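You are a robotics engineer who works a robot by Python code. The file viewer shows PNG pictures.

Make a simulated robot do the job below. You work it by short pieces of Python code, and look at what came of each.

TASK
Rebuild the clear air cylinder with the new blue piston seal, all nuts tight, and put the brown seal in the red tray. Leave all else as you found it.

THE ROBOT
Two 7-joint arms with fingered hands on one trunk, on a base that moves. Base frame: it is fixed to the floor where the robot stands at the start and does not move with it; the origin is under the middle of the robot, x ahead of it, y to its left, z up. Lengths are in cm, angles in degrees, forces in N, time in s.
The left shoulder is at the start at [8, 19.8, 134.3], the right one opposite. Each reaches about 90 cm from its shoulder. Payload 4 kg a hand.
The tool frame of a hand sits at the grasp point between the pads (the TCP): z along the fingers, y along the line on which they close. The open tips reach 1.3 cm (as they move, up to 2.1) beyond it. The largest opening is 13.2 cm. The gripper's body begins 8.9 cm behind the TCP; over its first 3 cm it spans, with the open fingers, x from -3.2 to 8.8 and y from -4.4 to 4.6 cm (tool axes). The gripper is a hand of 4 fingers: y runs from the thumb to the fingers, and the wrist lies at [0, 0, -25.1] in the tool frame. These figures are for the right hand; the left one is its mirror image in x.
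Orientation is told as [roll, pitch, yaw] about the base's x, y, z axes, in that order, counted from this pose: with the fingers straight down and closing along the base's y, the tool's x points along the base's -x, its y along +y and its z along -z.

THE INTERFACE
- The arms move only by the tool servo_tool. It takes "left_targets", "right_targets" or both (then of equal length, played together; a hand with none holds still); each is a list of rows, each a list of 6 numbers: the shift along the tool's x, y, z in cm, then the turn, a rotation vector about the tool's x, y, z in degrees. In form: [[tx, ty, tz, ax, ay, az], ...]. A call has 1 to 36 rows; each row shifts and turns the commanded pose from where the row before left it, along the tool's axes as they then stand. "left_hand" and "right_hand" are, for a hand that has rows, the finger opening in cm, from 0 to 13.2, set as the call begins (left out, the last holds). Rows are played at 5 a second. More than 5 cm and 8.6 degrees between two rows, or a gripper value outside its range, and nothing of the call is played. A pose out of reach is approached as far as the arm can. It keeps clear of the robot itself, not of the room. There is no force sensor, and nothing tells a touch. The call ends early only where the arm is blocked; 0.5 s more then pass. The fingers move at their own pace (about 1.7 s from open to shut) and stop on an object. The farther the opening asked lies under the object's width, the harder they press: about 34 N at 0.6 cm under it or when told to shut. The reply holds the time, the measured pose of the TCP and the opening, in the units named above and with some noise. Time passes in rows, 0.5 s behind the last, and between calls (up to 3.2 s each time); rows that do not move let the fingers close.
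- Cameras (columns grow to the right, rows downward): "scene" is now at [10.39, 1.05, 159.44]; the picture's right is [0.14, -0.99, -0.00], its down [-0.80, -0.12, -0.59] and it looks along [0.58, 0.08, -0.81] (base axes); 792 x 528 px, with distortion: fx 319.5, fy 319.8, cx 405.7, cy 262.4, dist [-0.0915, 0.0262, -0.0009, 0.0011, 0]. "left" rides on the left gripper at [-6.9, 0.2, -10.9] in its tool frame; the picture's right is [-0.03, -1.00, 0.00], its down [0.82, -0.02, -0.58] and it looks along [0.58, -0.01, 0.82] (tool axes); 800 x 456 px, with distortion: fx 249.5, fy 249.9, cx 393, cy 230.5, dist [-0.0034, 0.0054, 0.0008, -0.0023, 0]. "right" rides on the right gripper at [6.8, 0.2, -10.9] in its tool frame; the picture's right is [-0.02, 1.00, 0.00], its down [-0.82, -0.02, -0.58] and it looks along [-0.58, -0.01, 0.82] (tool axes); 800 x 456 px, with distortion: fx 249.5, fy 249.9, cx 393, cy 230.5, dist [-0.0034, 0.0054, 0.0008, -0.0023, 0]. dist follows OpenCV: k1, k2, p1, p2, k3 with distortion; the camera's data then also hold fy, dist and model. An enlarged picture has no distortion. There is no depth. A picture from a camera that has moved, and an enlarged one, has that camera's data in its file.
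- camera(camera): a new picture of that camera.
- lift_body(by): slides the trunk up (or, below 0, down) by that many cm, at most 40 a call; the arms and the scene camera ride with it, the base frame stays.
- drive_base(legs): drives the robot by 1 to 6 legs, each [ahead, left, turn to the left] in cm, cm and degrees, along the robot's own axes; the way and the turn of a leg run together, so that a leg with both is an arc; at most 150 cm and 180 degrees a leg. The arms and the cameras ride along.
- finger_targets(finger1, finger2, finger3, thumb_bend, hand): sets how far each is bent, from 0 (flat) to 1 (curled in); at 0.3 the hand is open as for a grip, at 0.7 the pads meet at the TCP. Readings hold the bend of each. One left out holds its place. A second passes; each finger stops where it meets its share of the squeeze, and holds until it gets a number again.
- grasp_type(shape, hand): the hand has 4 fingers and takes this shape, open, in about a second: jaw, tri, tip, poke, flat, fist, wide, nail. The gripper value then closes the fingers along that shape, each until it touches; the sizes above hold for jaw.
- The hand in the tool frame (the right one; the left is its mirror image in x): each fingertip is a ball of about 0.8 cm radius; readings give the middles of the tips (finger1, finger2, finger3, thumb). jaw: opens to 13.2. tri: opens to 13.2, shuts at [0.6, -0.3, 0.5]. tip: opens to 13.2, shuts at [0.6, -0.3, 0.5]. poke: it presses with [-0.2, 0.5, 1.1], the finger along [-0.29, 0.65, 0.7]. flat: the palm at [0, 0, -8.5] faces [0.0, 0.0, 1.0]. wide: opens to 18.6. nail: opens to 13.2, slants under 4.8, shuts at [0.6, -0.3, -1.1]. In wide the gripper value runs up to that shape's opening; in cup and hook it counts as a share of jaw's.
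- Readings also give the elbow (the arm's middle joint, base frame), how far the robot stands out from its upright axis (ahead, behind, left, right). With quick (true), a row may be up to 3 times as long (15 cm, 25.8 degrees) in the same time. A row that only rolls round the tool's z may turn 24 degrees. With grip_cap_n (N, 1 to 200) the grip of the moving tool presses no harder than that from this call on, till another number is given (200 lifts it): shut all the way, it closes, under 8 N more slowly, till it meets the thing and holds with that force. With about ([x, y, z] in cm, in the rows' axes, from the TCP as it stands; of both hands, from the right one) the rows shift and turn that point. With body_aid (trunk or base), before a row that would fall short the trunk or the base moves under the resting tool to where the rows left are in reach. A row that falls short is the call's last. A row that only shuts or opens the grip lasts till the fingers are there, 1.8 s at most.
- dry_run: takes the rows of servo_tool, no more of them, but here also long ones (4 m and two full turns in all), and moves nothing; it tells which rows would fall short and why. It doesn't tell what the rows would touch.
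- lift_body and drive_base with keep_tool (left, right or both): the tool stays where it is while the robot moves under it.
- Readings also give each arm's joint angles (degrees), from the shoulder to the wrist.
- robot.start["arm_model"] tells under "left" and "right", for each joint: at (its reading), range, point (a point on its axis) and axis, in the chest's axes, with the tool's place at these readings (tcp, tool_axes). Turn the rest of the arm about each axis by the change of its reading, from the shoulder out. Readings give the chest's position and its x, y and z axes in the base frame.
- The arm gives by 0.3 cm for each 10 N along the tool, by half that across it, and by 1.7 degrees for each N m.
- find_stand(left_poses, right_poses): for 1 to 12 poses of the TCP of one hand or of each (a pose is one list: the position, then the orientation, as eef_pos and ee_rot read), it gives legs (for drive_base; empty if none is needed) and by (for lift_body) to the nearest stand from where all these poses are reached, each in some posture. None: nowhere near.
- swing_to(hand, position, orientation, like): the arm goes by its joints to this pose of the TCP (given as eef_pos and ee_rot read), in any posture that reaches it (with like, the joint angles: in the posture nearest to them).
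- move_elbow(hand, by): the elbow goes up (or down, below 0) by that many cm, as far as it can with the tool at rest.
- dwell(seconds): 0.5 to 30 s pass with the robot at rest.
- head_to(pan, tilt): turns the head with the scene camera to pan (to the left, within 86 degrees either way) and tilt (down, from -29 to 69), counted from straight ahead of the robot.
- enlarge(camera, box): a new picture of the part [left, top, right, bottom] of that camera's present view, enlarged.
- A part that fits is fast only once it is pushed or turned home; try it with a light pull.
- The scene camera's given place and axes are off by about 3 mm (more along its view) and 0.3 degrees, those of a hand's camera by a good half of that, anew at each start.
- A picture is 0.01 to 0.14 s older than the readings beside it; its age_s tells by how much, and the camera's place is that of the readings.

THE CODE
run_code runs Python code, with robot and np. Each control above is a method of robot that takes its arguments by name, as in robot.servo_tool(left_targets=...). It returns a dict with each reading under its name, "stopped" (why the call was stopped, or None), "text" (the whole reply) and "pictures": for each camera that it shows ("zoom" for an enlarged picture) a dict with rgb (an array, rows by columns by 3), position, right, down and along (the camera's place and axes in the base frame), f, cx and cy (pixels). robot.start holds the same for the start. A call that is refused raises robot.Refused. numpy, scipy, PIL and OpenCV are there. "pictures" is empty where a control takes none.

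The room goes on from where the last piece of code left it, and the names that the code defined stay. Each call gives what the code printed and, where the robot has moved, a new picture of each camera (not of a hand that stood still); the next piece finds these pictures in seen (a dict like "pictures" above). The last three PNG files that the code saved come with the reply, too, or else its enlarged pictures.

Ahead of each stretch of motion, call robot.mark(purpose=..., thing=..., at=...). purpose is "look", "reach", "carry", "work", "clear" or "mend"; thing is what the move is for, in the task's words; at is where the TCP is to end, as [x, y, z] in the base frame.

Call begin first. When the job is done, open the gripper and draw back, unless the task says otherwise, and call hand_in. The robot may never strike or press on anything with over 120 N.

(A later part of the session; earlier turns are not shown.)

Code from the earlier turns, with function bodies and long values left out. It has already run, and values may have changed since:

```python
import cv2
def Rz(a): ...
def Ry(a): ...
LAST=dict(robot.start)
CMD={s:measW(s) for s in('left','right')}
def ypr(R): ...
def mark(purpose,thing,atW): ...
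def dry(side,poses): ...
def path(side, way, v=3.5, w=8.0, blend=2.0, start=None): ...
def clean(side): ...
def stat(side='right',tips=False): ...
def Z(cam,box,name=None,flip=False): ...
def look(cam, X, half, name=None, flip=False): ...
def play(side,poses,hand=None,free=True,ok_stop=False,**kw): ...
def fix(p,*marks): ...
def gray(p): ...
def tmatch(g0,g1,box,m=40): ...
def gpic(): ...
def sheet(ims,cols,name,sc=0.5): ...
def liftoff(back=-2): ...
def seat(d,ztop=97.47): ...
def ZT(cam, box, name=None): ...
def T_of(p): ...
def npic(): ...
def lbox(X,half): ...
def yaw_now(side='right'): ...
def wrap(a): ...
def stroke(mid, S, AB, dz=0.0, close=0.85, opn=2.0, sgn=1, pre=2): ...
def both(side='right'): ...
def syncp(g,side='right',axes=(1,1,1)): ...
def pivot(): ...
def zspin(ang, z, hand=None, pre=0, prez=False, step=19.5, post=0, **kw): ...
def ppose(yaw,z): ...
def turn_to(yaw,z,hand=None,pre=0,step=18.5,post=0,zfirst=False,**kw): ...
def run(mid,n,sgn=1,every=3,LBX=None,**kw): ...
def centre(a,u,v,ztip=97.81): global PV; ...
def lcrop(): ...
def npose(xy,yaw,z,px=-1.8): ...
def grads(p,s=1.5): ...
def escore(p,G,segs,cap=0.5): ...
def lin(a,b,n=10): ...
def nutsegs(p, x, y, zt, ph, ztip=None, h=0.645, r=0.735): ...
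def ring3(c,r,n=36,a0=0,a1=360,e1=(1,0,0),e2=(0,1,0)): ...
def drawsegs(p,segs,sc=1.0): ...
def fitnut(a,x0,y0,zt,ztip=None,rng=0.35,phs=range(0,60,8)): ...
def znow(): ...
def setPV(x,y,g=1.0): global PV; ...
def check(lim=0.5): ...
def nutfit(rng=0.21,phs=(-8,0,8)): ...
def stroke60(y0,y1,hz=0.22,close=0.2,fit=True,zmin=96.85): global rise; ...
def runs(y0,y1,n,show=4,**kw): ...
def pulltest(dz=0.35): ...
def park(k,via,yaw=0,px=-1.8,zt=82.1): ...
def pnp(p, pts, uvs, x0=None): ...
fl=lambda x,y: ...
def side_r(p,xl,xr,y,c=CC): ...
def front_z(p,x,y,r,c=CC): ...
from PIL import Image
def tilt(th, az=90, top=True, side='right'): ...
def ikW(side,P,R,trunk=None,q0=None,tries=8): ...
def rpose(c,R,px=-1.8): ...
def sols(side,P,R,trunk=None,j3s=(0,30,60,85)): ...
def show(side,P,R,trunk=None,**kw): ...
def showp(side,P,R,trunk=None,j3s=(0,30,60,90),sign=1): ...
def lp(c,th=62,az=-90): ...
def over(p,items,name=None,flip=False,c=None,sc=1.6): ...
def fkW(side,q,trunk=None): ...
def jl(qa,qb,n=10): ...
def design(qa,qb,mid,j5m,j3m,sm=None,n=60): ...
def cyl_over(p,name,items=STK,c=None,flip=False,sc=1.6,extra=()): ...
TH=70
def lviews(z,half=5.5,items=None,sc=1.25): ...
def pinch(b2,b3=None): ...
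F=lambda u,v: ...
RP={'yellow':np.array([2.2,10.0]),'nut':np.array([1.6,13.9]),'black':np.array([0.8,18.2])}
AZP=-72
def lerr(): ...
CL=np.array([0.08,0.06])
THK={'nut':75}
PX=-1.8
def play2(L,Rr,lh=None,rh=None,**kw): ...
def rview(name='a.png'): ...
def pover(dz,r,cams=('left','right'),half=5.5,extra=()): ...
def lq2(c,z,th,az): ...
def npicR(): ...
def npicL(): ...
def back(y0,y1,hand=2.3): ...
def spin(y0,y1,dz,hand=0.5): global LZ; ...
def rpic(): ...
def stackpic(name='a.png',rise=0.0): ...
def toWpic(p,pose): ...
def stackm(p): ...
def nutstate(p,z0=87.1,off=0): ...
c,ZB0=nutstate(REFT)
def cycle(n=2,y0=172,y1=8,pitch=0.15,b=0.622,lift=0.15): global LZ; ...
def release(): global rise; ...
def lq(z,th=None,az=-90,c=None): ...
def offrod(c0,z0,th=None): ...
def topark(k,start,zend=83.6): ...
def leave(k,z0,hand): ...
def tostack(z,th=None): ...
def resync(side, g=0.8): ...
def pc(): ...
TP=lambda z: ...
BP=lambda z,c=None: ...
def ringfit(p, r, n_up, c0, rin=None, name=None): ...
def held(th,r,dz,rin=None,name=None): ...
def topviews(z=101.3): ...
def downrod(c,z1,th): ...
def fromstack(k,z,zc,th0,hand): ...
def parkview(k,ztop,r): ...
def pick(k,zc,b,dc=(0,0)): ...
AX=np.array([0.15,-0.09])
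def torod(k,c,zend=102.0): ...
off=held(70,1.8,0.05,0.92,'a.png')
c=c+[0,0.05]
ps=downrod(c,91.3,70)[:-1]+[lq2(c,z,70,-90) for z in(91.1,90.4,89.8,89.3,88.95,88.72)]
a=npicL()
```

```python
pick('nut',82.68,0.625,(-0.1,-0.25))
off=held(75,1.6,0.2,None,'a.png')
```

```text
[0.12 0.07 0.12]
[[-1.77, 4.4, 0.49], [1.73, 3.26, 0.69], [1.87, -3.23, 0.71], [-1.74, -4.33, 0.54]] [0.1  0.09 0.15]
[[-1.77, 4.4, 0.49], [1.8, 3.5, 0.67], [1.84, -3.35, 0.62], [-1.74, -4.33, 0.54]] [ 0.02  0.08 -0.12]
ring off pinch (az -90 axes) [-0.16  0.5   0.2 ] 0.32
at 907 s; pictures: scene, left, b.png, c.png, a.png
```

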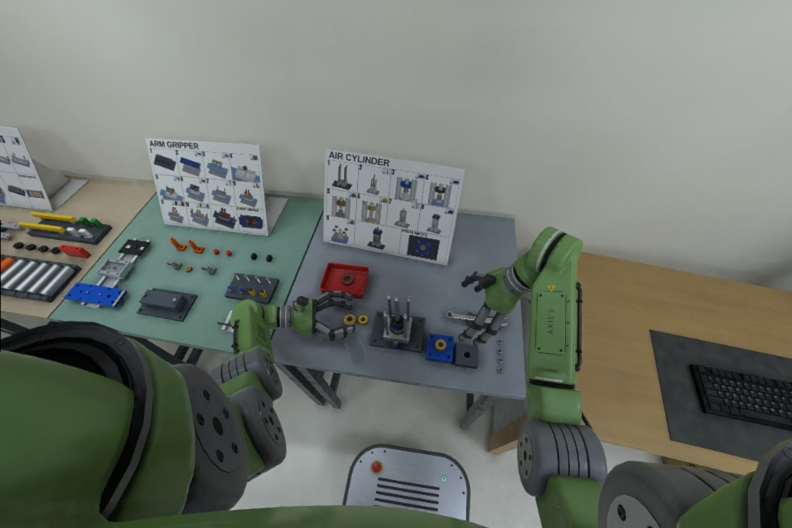

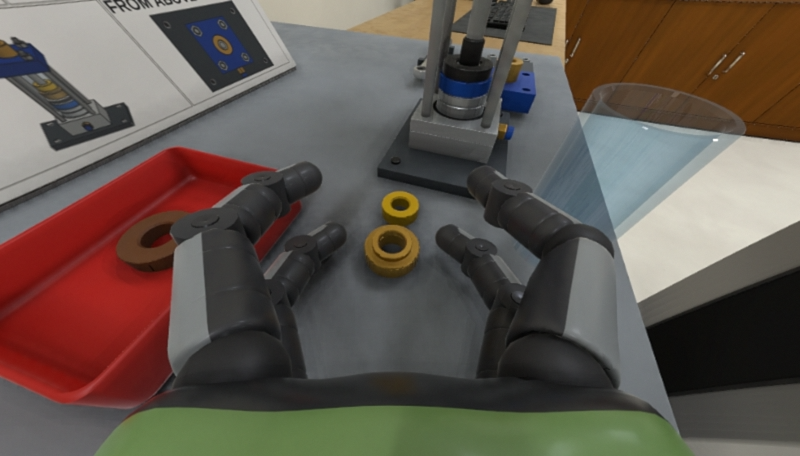

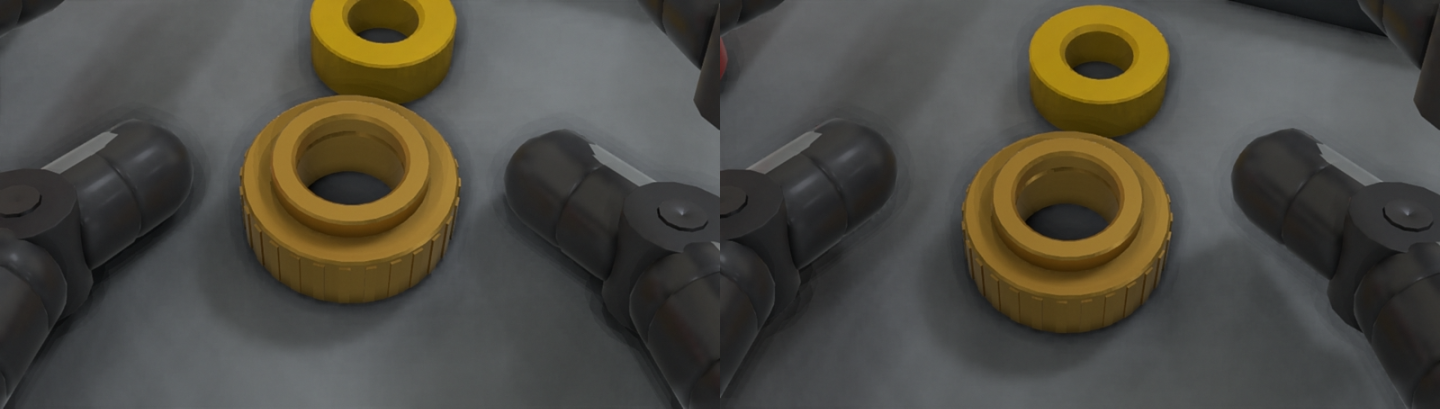

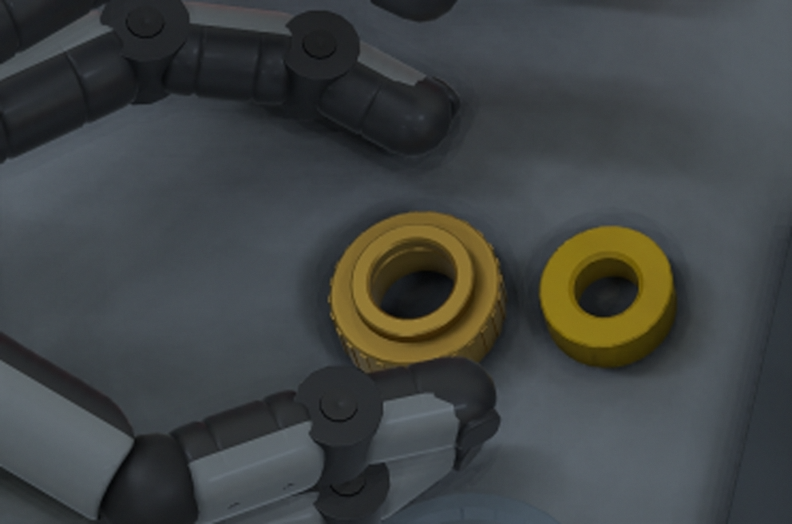

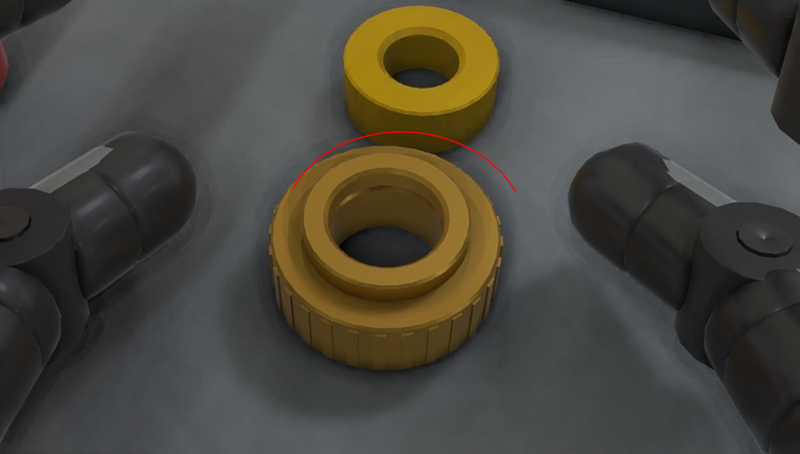

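```python
mark('mend','brass nut',lq2(RP['nut'],82.88,75,AZP)[0])
c=RP['nut']+[-0.08,-0.17]
play('left',[lq2(c,z,75,AZP) for z in(83.15,82.86)],free=False);print(lerr())
pinch(0.625);g1=ZT('left',[300,190,490,298])
if LAST['left_fingertips'][1][1]-LAST['left_fingertips'][2][1]<4.85:
    mark('carry','brass nut',lq2(AX,90.3,75,-90)[0])
    play('left',[lq2(c,z,75,AZP) for z in(83.2,83.85)],free=False);print(LAST['left_fingertips'],lerr())
g2=ZT('left',[300,190,490,298]);sheet([g1['rgb'],g2['rgb']],2,'b.png',0.9)
off=held(75,1.6,0.15,None,'a.png');c_=look('right',np.r_[RP['nut'],83.8],5,'c.png',flip=True)
```

```text
[ 0.08  0.09 -0.01]
tips [[1.82, 2.15, 0.63], [1.84, -2.28, 0.64]] [0.48, 0.62, 0.61, 0.48] 7.32 None
[[-1.77, 4.4, 0.49], [1.82, 2.15, 0.63], [1.78, -2.13, 0.49], [-1.74, -4.33, 0.54]] [-0.08  0.05  0.06]
ring off pinch (az -90 axes) [-0.04  0.1   0.15] 0.96
at 910 s; pictures: scene, b.png, a.png, c.png
```

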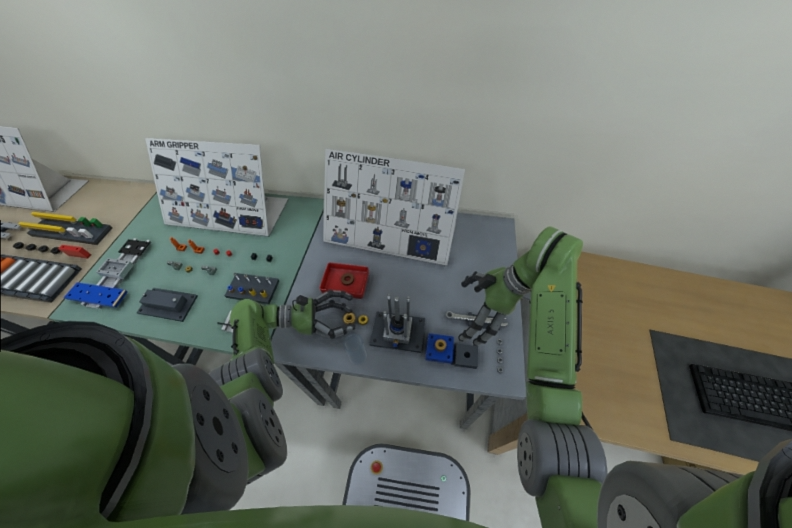

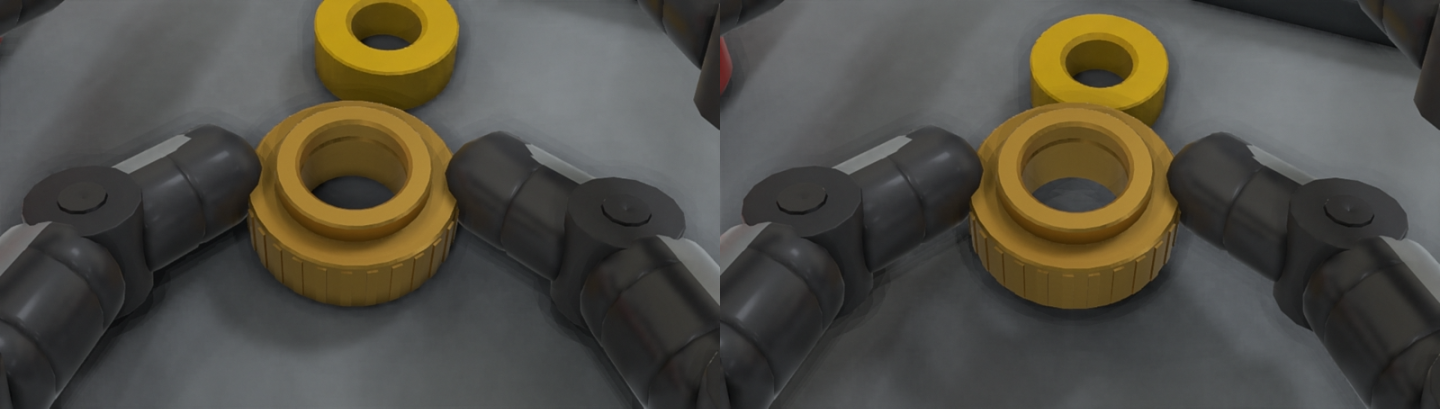

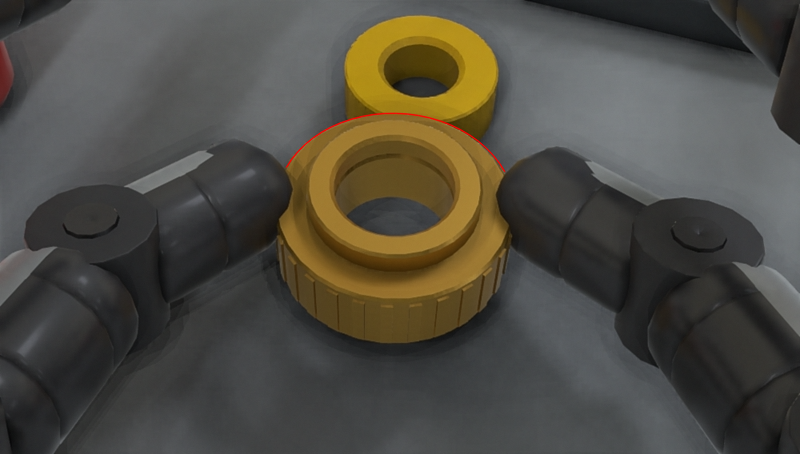

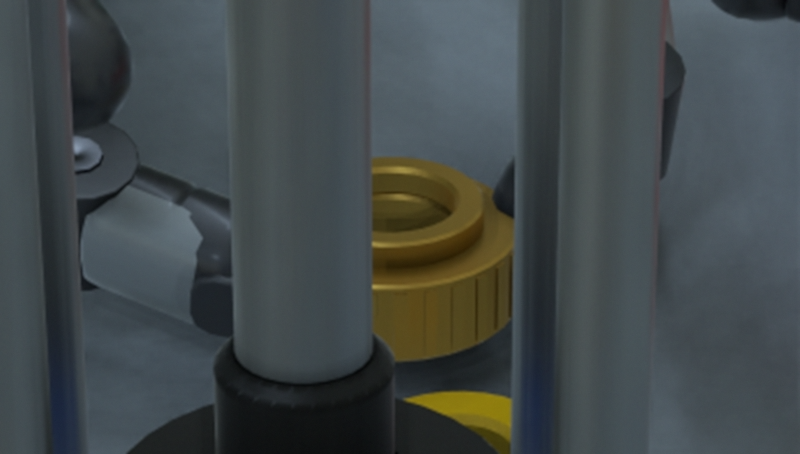

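```python
AX=np.array([0.13,-0.14])
c=AX-off[:2]+[0,0.06];torod('nut',c);off=held(75,1.6,0.15,None,'a.png');TV=topviews()
```

```text
left t 912.4 pos [  0.18  -0.08 103.97] rpy [ -0.81 -74.98 -89.21] err [ 0.01 -0.05  0.07] [0.02 0.21 0.01] open 7.35 j [  19.  -16.   59.   50.  128. -139.   51.] trunk 139.1 stop None
  tips [[-1.77, 4.4, 0.49], [1.82, 2.15, 0.63], [1.78, -2.13, 0.49], [-1.74, -4.33, 0.54]] [0.48, 0.62, 0.61, 0.48]
ring off pinch (az -90 axes) [-0.04  0.14  0.15] 0.97
at 912 s; pictures: scene, left, a.png, b.png, c.png
```

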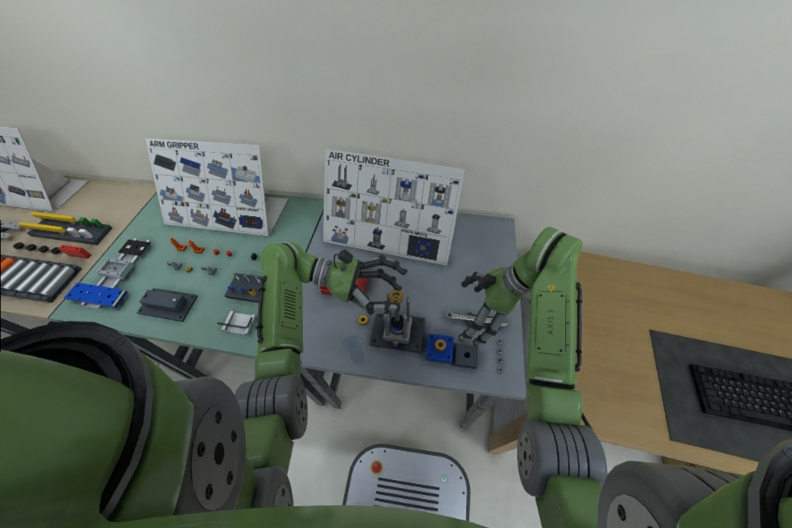

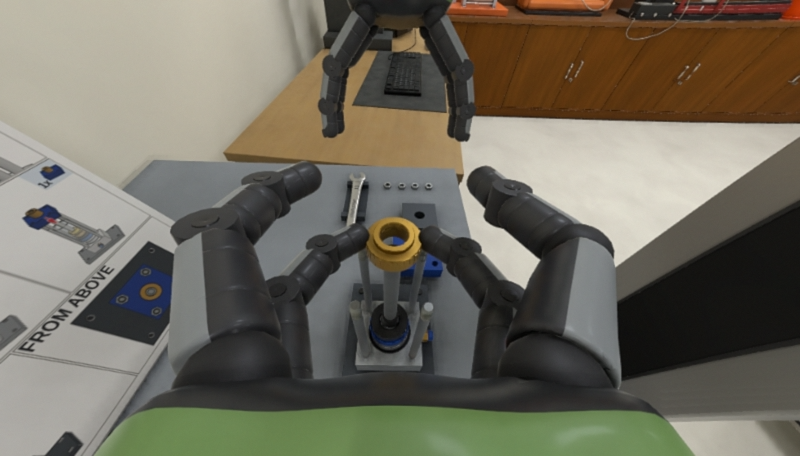

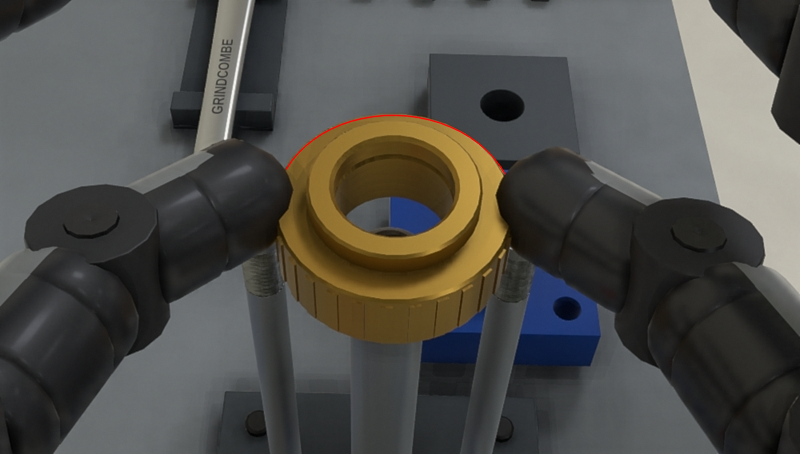

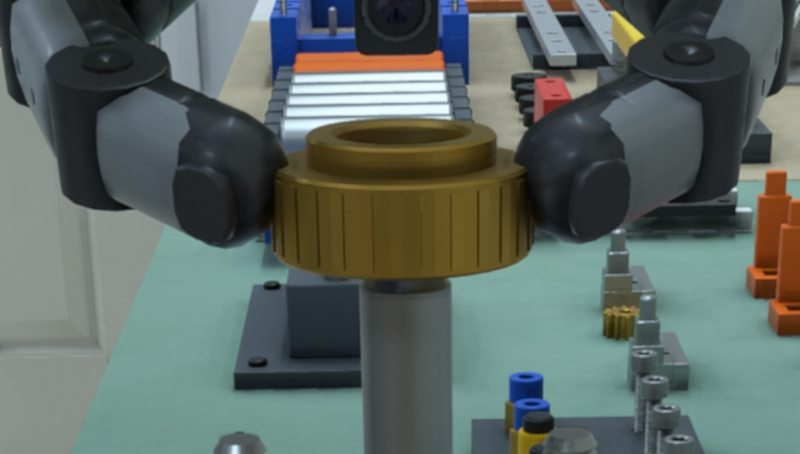

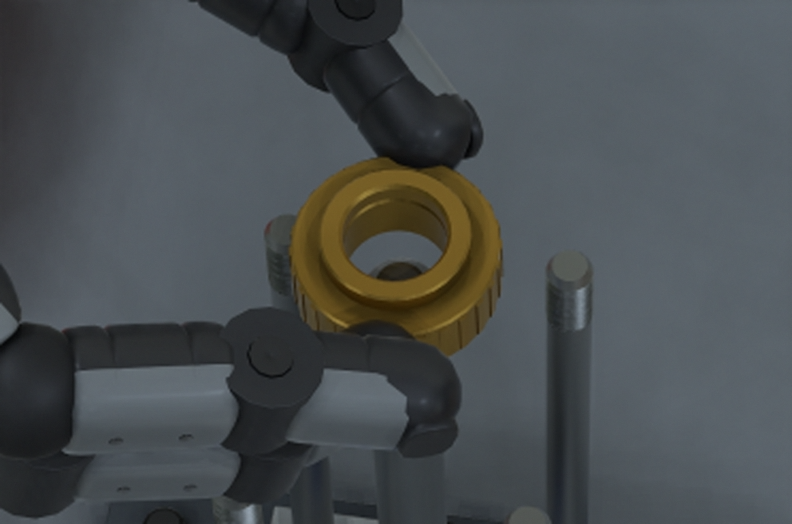

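```python
c=c+[0.03,-0.09]
play('left',downrod(c,91.4,75),free=False);stat('left',True)
a=npicL();Image.fromarray(a['rgb']).save('a.png');b=look('right',np.r_[AX,90],5,'b.png',flip=True);c_=look('scene',np.r_[AX,90.8],4,'c.png')
```

```text
left t 914.6 pos [ 0.24 -0.03 93.31] rpy [ -0.66 -75.01 -89.35] err [0.04 0.1  0.01] [-0.01  0.17  0.01] open 7.35 j [  19.   -5.   40.   41.  118. -131.   29.] trunk 139.1 stop None
  tips [[-1.77, 4.4, 0.49], [1.82, 2.15, 0.63], [1.78, -2.13, 0.49], [-1.74, -4.33, 0.54]] [0.48, 0.62, 0.61, 0.48]
at 915 s; pictures: scene, left, a.png, b.png, c.png
```

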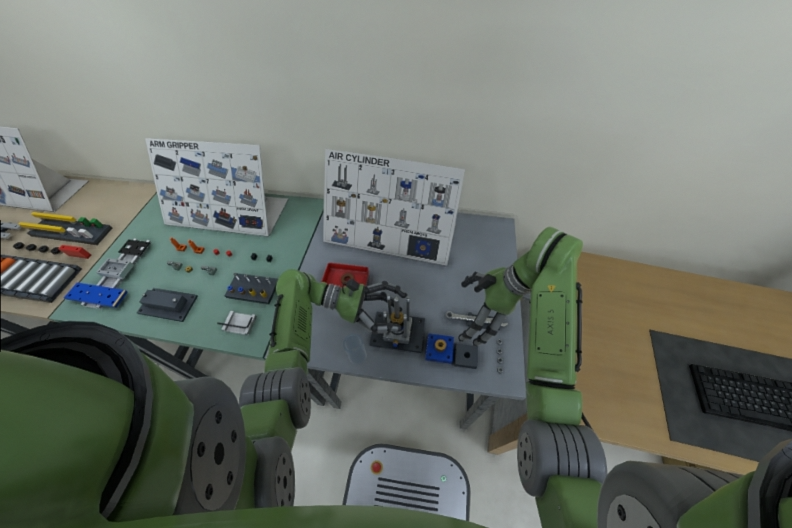

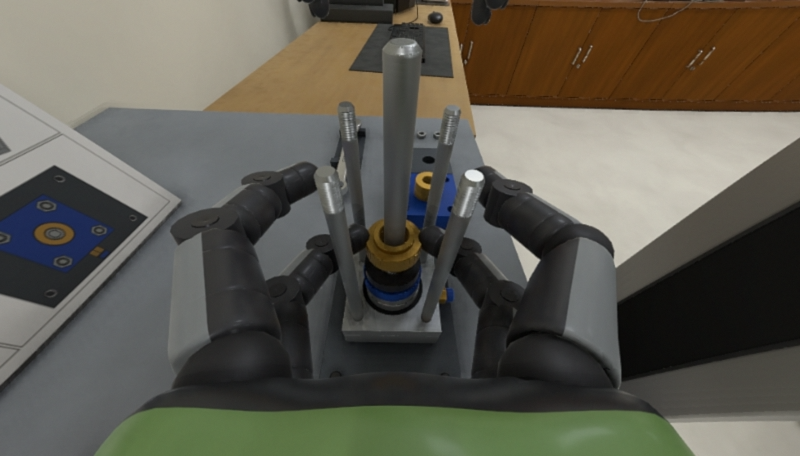

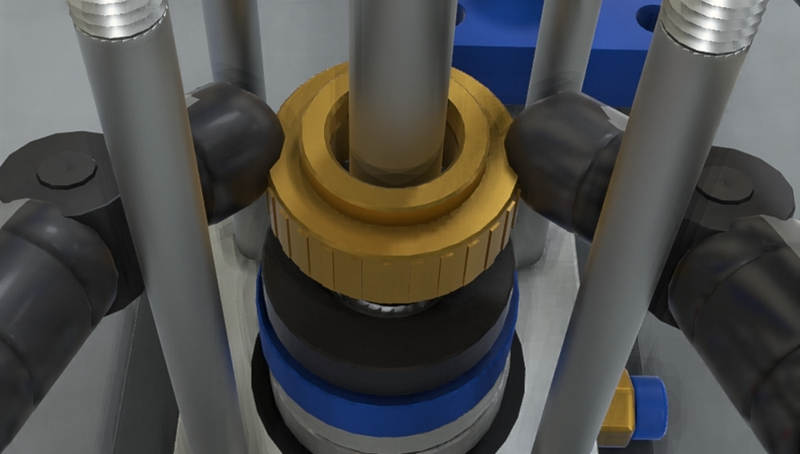

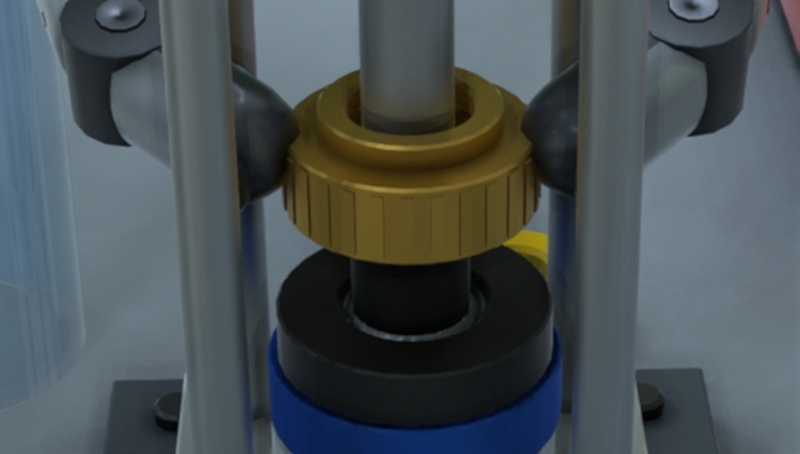

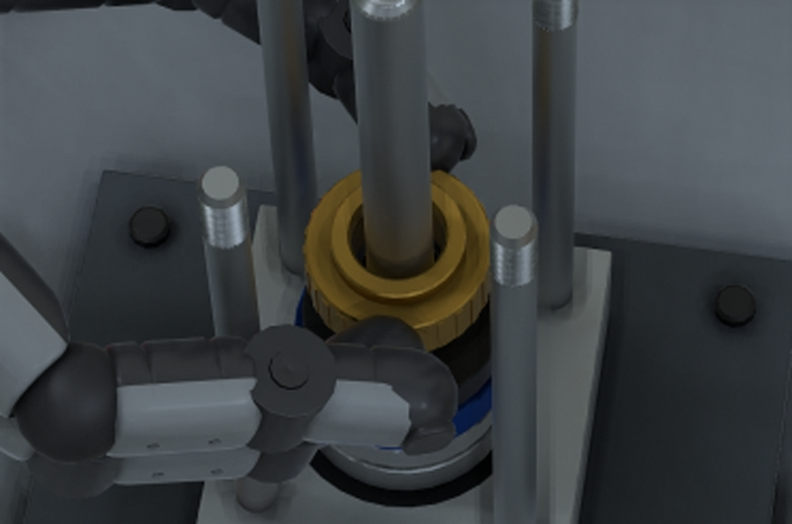

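```python
c=c+[-0.02,-0.04]
play('left',[lq2(c,z,75,-90) for z in(91.05,90.7,90.4,90.2)],free=False);stat('left',True);print(lerr())
def stackm(p):
    im=p['rgb'].astype(float);H,Wd=im.shape[:2]
    gold=(im[...,0]>70)&(im[...,1]>0.58*im[...,0])&(im[...,2]<0.55*im[...,1])
    n,lab,st,ce=cv2.connectedComponentsWithStats(cv2.morphologyEx(gold.astype(np.uint8),cv2.MORPH_OPEN,np.ones((3,3),np.uint8)))
    k=1+np.argmax(st[1:,4]);m=lab==k;vs,us=np.nonzero(m);vb=vs.max()
    ub=us[vs>=vb-14];u=(ub.min()+ub.max())/2
    col=im[:,int(u)-12:int(u)+13];g=np.median(col[...,0]-col[...,2],1);v1=vb-6+np.argmin(np.gradient(g)[vb-6:vb+6])
    b=np.median(col[...,0],1);v2=v1+70+np.argmax(np.gradient(cv2.GaussianBlur(b[:,None],(0,0),1)[:,0])[v1+70:min(v1+150,H-2)])
    return u,v1,v2
def stackpic(name='a.png'):
    p=Z('left',[352,216,434,304]);H,Wd=p['rgb'].shape[:2];Image.fromarray(p['rgb']).resize((int(Wd*1.5),int(H*1.5)),Image.BICUBIC).save(name);return p
p=stackpic();cc,zb=nutstate(p);print(stackm(p),cc,zb-ZB0);b=look('right',np.r_[AX,89.3],5,'b.png',flip=True)
```

```text
left t 915.7 pos [ 0.25 -0.13 92.34] rpy [ -0.05 -74.95 -89.93] err [0.07 0.04 0.24] [0.05 0.01 0.02] open 7.35 j [  18.   -3.   38.   40.  117. -129.   26.] trunk 139.11 stop None
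  tips [[-1.77, 4.4, 0.49], [1.8, 2.1, 0.54], [1.76, -2.38, 0.5], [-1.74, -4.33, 0.54]] [0.48, 0.62, 0.61, 0.48]
[0.06 0.01 0.15]
(np.float64(404.0), np.int64(284), np.int64(403)) [ 0.12 -0.37 87.1 ] 0.4751431114860196
at 916 s; pictures: scene, left, a.png, b.png
```

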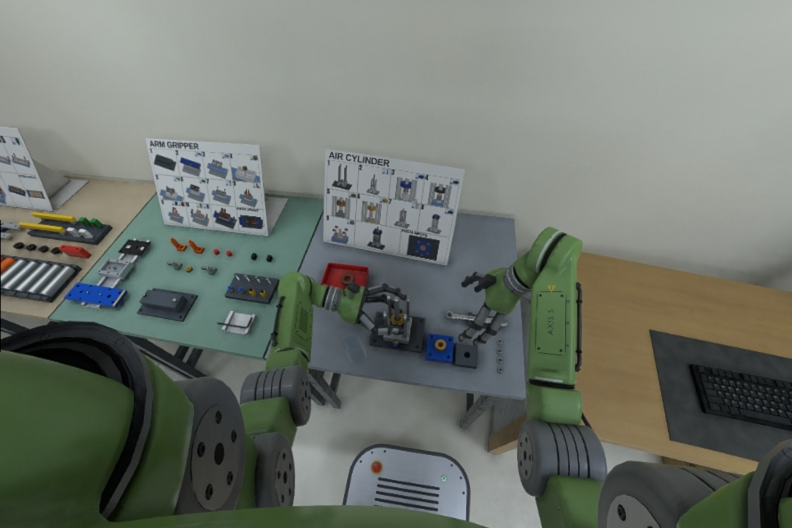

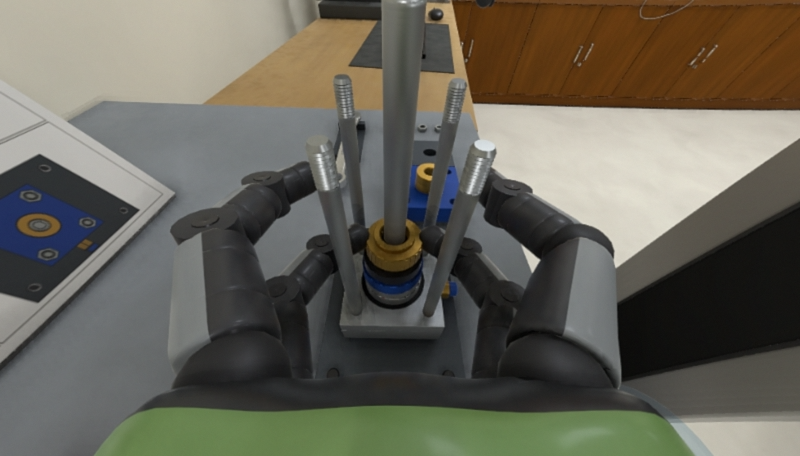

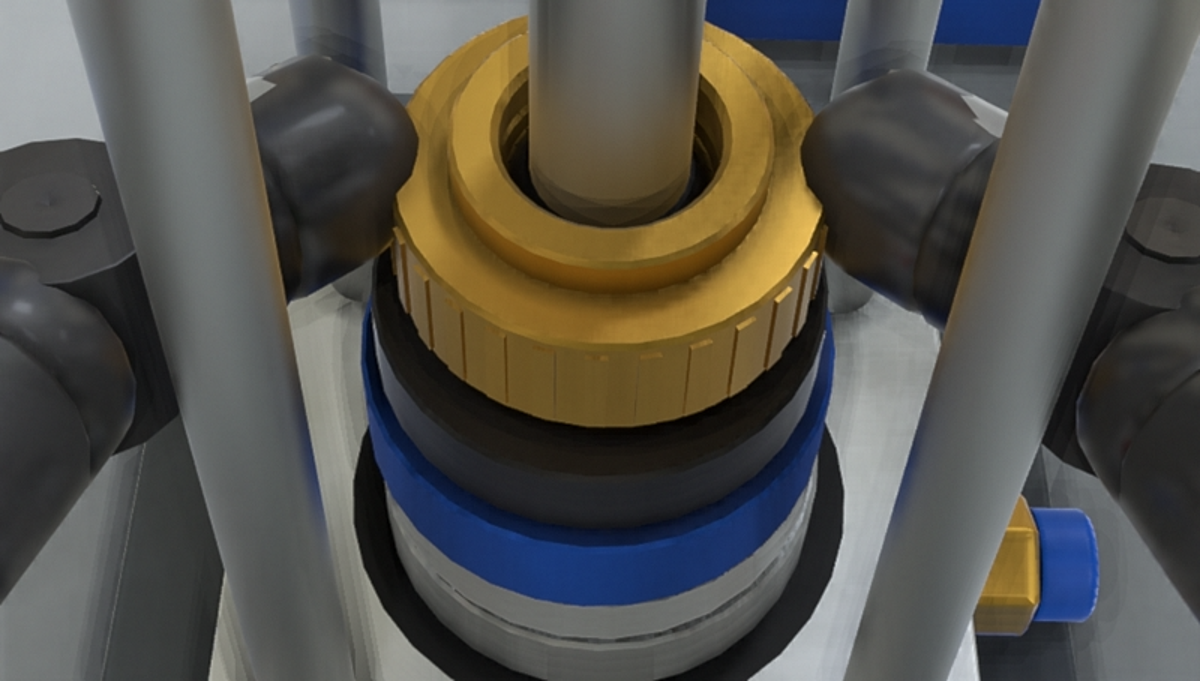

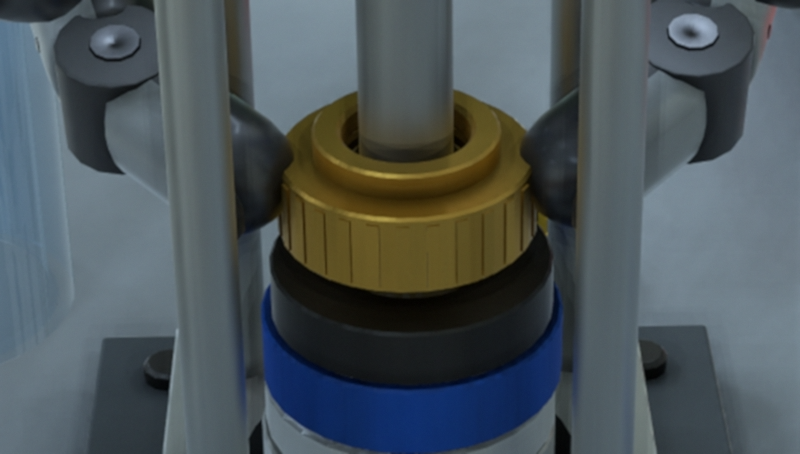

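```python
pinch(0.575)
rise=0.47;RZT=100.25;PV=np.array([0.13,-0.12]);NC=np.array([0.1,-0.2])
mark('reach','piston rod',ppose(8,RZT)[0])
Rr=path('right',[(np.array([-0.5,-9,103.5]),tilt(8,90,False)@Rz(35)),ppose(12,103.5),ppose(8,RZT)],v=2.5,w=8,blend=1.5)
print([ypr(Rr[i][1]) for i in(3,6,9)]);dry('right',Rr)
play2([lq2(NC,89.66+rise,75,-90)],Rr,rh=2.3,grip_cap_n=28);stat('right',True)
p=stackpic('c.png');cc,zb=nutstate(p);P,R=clean('left');print('rise',zb-ZB0,'off',cc[:2]+[0.1,0.12]-(P+R@np.array([1.8,0,0.6]))[:2])
pover(0.33,1.65,cams=('left',),extra=[(0.68,1.15)]);rview('b.png')
```

```text
tips [[1.81, 3.01, 0.49], [1.79, -2.87, 0.48]] [0.48, 0.57, 0.57, 0.48] 7.35 None
[array([  4.23, -13.43,  67.61]), array([ 4.16, -5.14, 47.06]), array([ 1.92, -1.62, 25.19])]
every row is in reach
right t 919.8 pos [ -1.7   -0.54 100.28] rpy [-0.18 -0.04  7.95] err [-0.05 -0.17  0.03] [-0.17 -0.06 -0.05] open 2.37 j [-38.  -3.  62.  53. 120. 147.  60.] trunk 139.38 stop None
  tips [[1.82, 2.0, 0.49], [-1.75, 1.88, 0.48], [-1.81, -1.87, 0.52], [1.79, -1.87, 0.5]] [0.63, 0.64, 0.63, 0.63]
rise 0.4346556164624644 off [ 0.05 -0.01]
pinch centre [ 0.18 -0.06 90.12]
at 920 s; pictures: scene, right, c.png, a.png, b.png
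```

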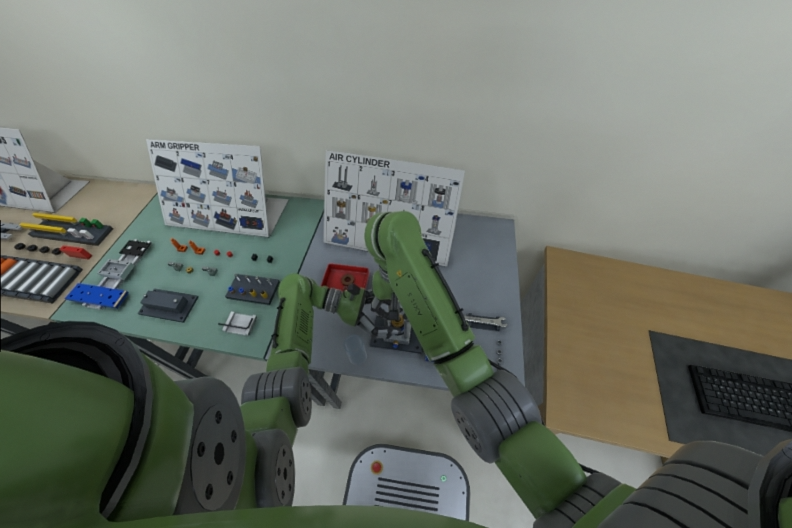

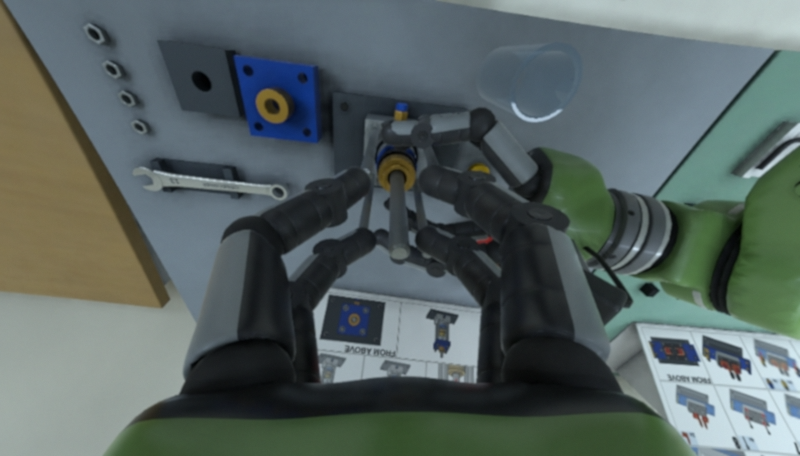

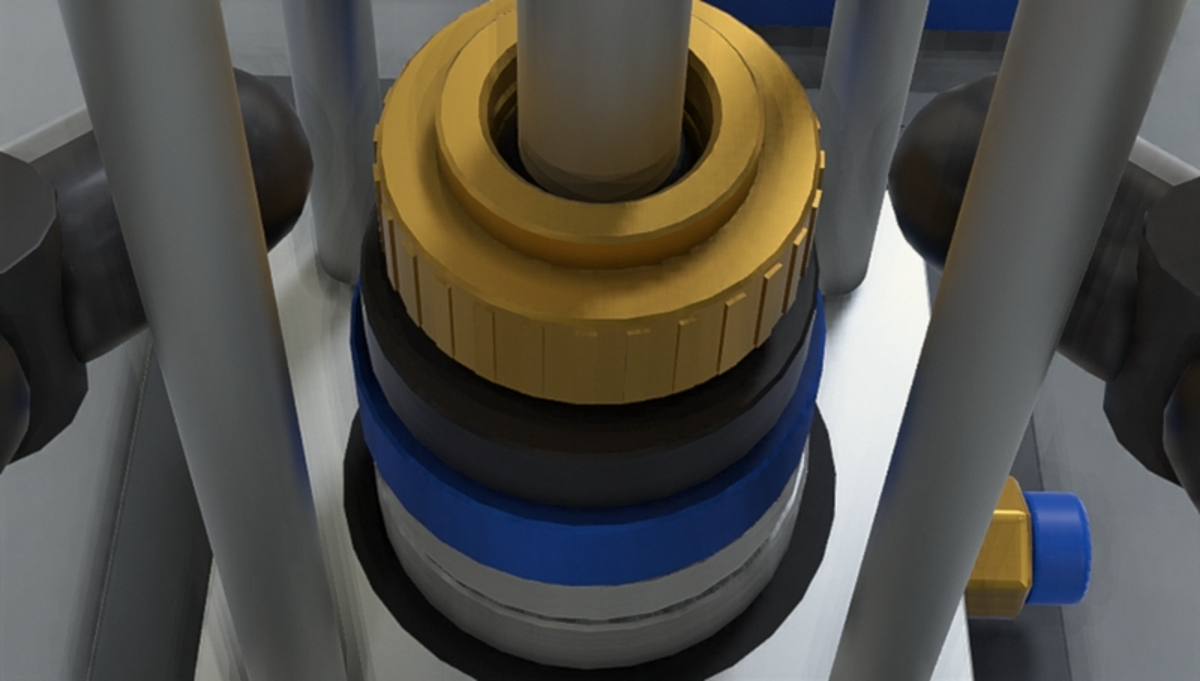

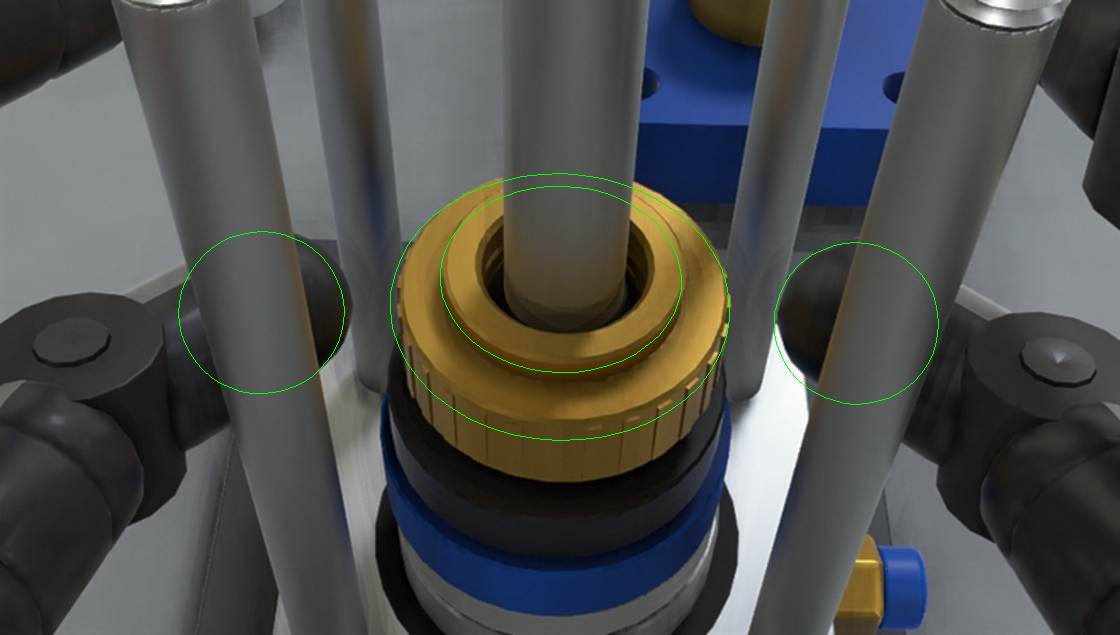

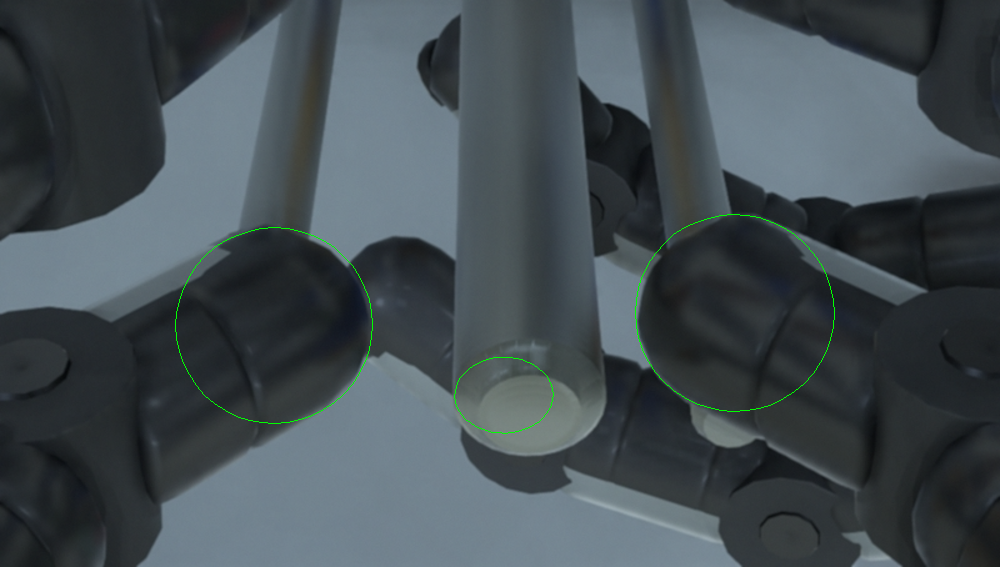

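```python
import inspect
print(PV,NC,RZT,ZB0,rise,PX,CMD)
stat('left',True);stat('right',True)
p=rview('a.png');p=stackpic('b.png');print(nutstate(p),ZB0)
```

```text
[ 0.13 -0.12] [ 0.1 -0.2] 100.25 88.90694441663538 0.47 -1.8 {'left': (array([ 0.1 , -0.06, 92.03]), array([[-0.  ,  1.  ,  0.  ],
       [ 0.26,  0.  , -0.97],
       [-0.97,  0.  , -0.26]])), 'right': (array([ -1.65,  -0.37, 100.25]), array([[-0.99, -0.14,  0.  ],
       [-0.14,  0.99,  0.  ],
       [ 0.  ,  0.  , -1.  ]]))}
left t 919.8 pos [ 0.12 -0.05 91.99] rpy [ -0.75 -75.02 -89.19] err [ 0.02  0.   -0.04] [-0.02  0.19  0.08] open 7.35 j [  19.   -2.   34.   42.  117. -130.   26.] trunk 139.38 stop None
  tips [[-1.77, 4.4, 0.49], [1.81, 3.01, 0.49], [1.79, -2.87, 0.48], [-1.74, -4.33, 0.54]] [0.48, 0.57, 0.57, 0.48]
right t 919.8 pos [ -1.7   -0.54 100.28] rpy [-0.18 -0.04  7.95] err [-0.05 -0.17  0.03] [-0.17 -0.06 -0.05] open 2.37 j [-38.  -3.  62.  53. 120. 147.  60.] trunk 139.38 stop None
  tips [[1.82, 2.0, 0.49], [-1.75, 1.88, 0.48], [-1.81, -1.87, 0.52], [1.79, -1.87, 0.5]] [0.63, 0.64, 0.63, 0.63]
(array([ 0.06, -0.3 , 87.1 ]), np.float64(89.34150000537907)) 88.90694441663538
at 920 s; pictures: a.png, b.png
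```

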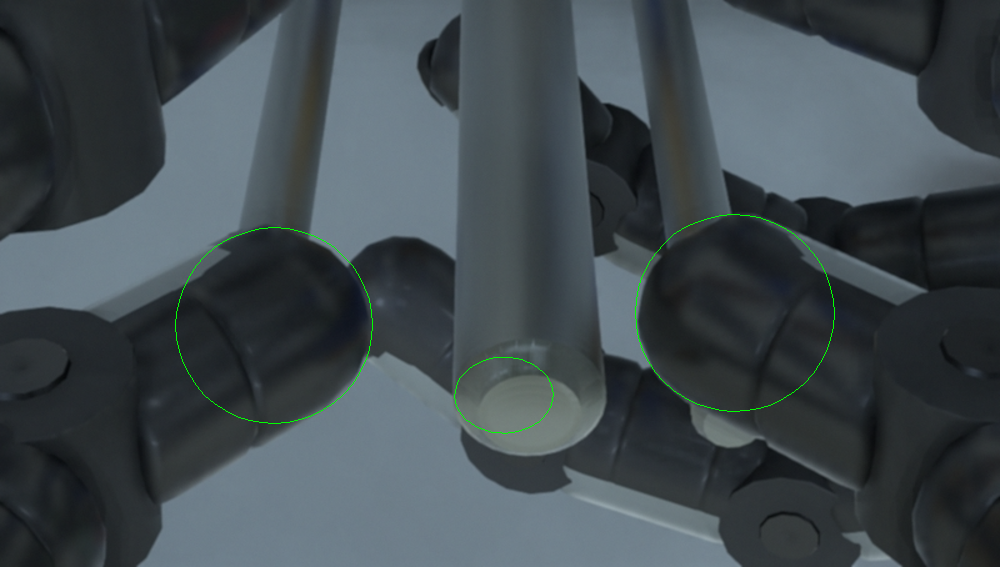

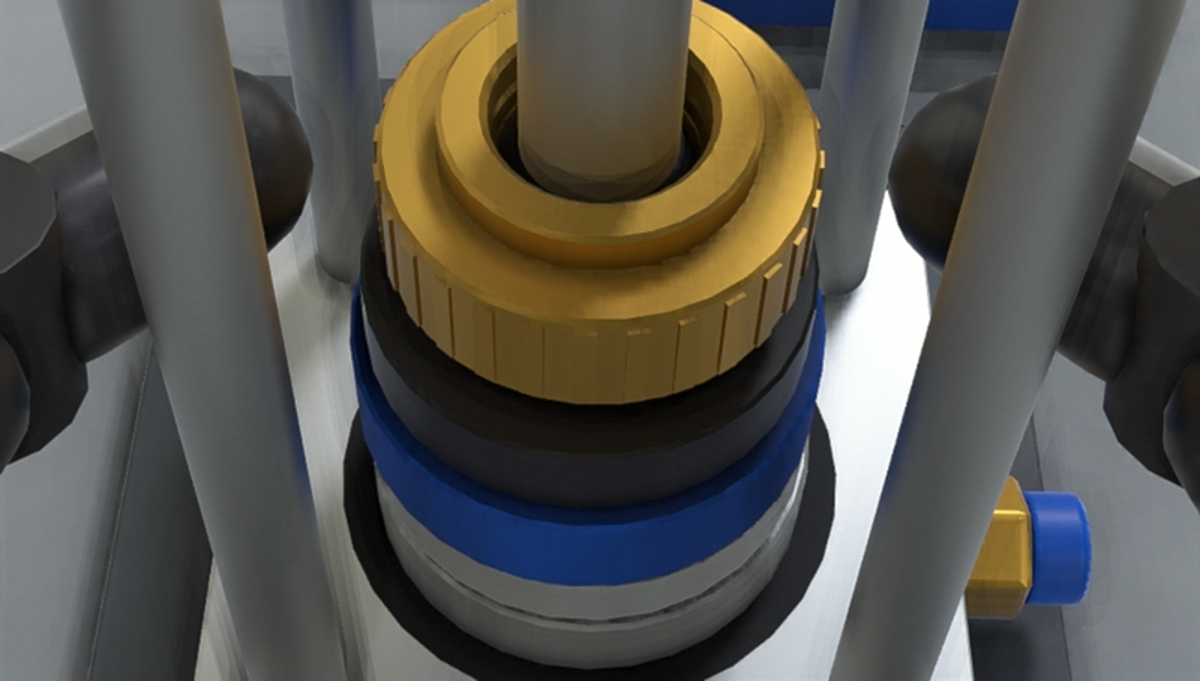

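```python
PV=np.array([0.2,0.0]);rise=0.44
mark('work','brass piston nut',ppose(172,RZT)[0])
cycle(2,y0=8,y1=172,pitch=0.125,b=0.622,lift=0.0)
off=release()
```

```text
tips [[1.76, 2.29, 0.66], [1.76, -2.24, 0.51]] [0.48, 0.62, 0.62, 0.48] 7.35 None
spin [[-1.73, 1.08, 0.41], [-1.84, -0.91, 0.38]] [[1.85, 2.2, 0.56], [1.76, -2.24, 0.51]] [ 0.   -0.01  0.03] [-0.   -0.18  0.01]
spin [[-1.79, 0.95, 0.39], [-1.84, -1.06, 0.4]] [[1.85, 2.2, 0.56], [1.76, -2.24, 0.51]] [ 0.05  0.07 -0.  ] [-0.06 -0.35 -0.08]
tips [[1.84, 3.01, 0.53], [1.75, -2.97, 0.53]] [0.48, 0.57, 0.57, 0.48] 7.35 None
rise 0.257 nut off pinch [ 0.02 -0.05]
at 940 s; pictures: scene, a.png, b.png, c.png
```

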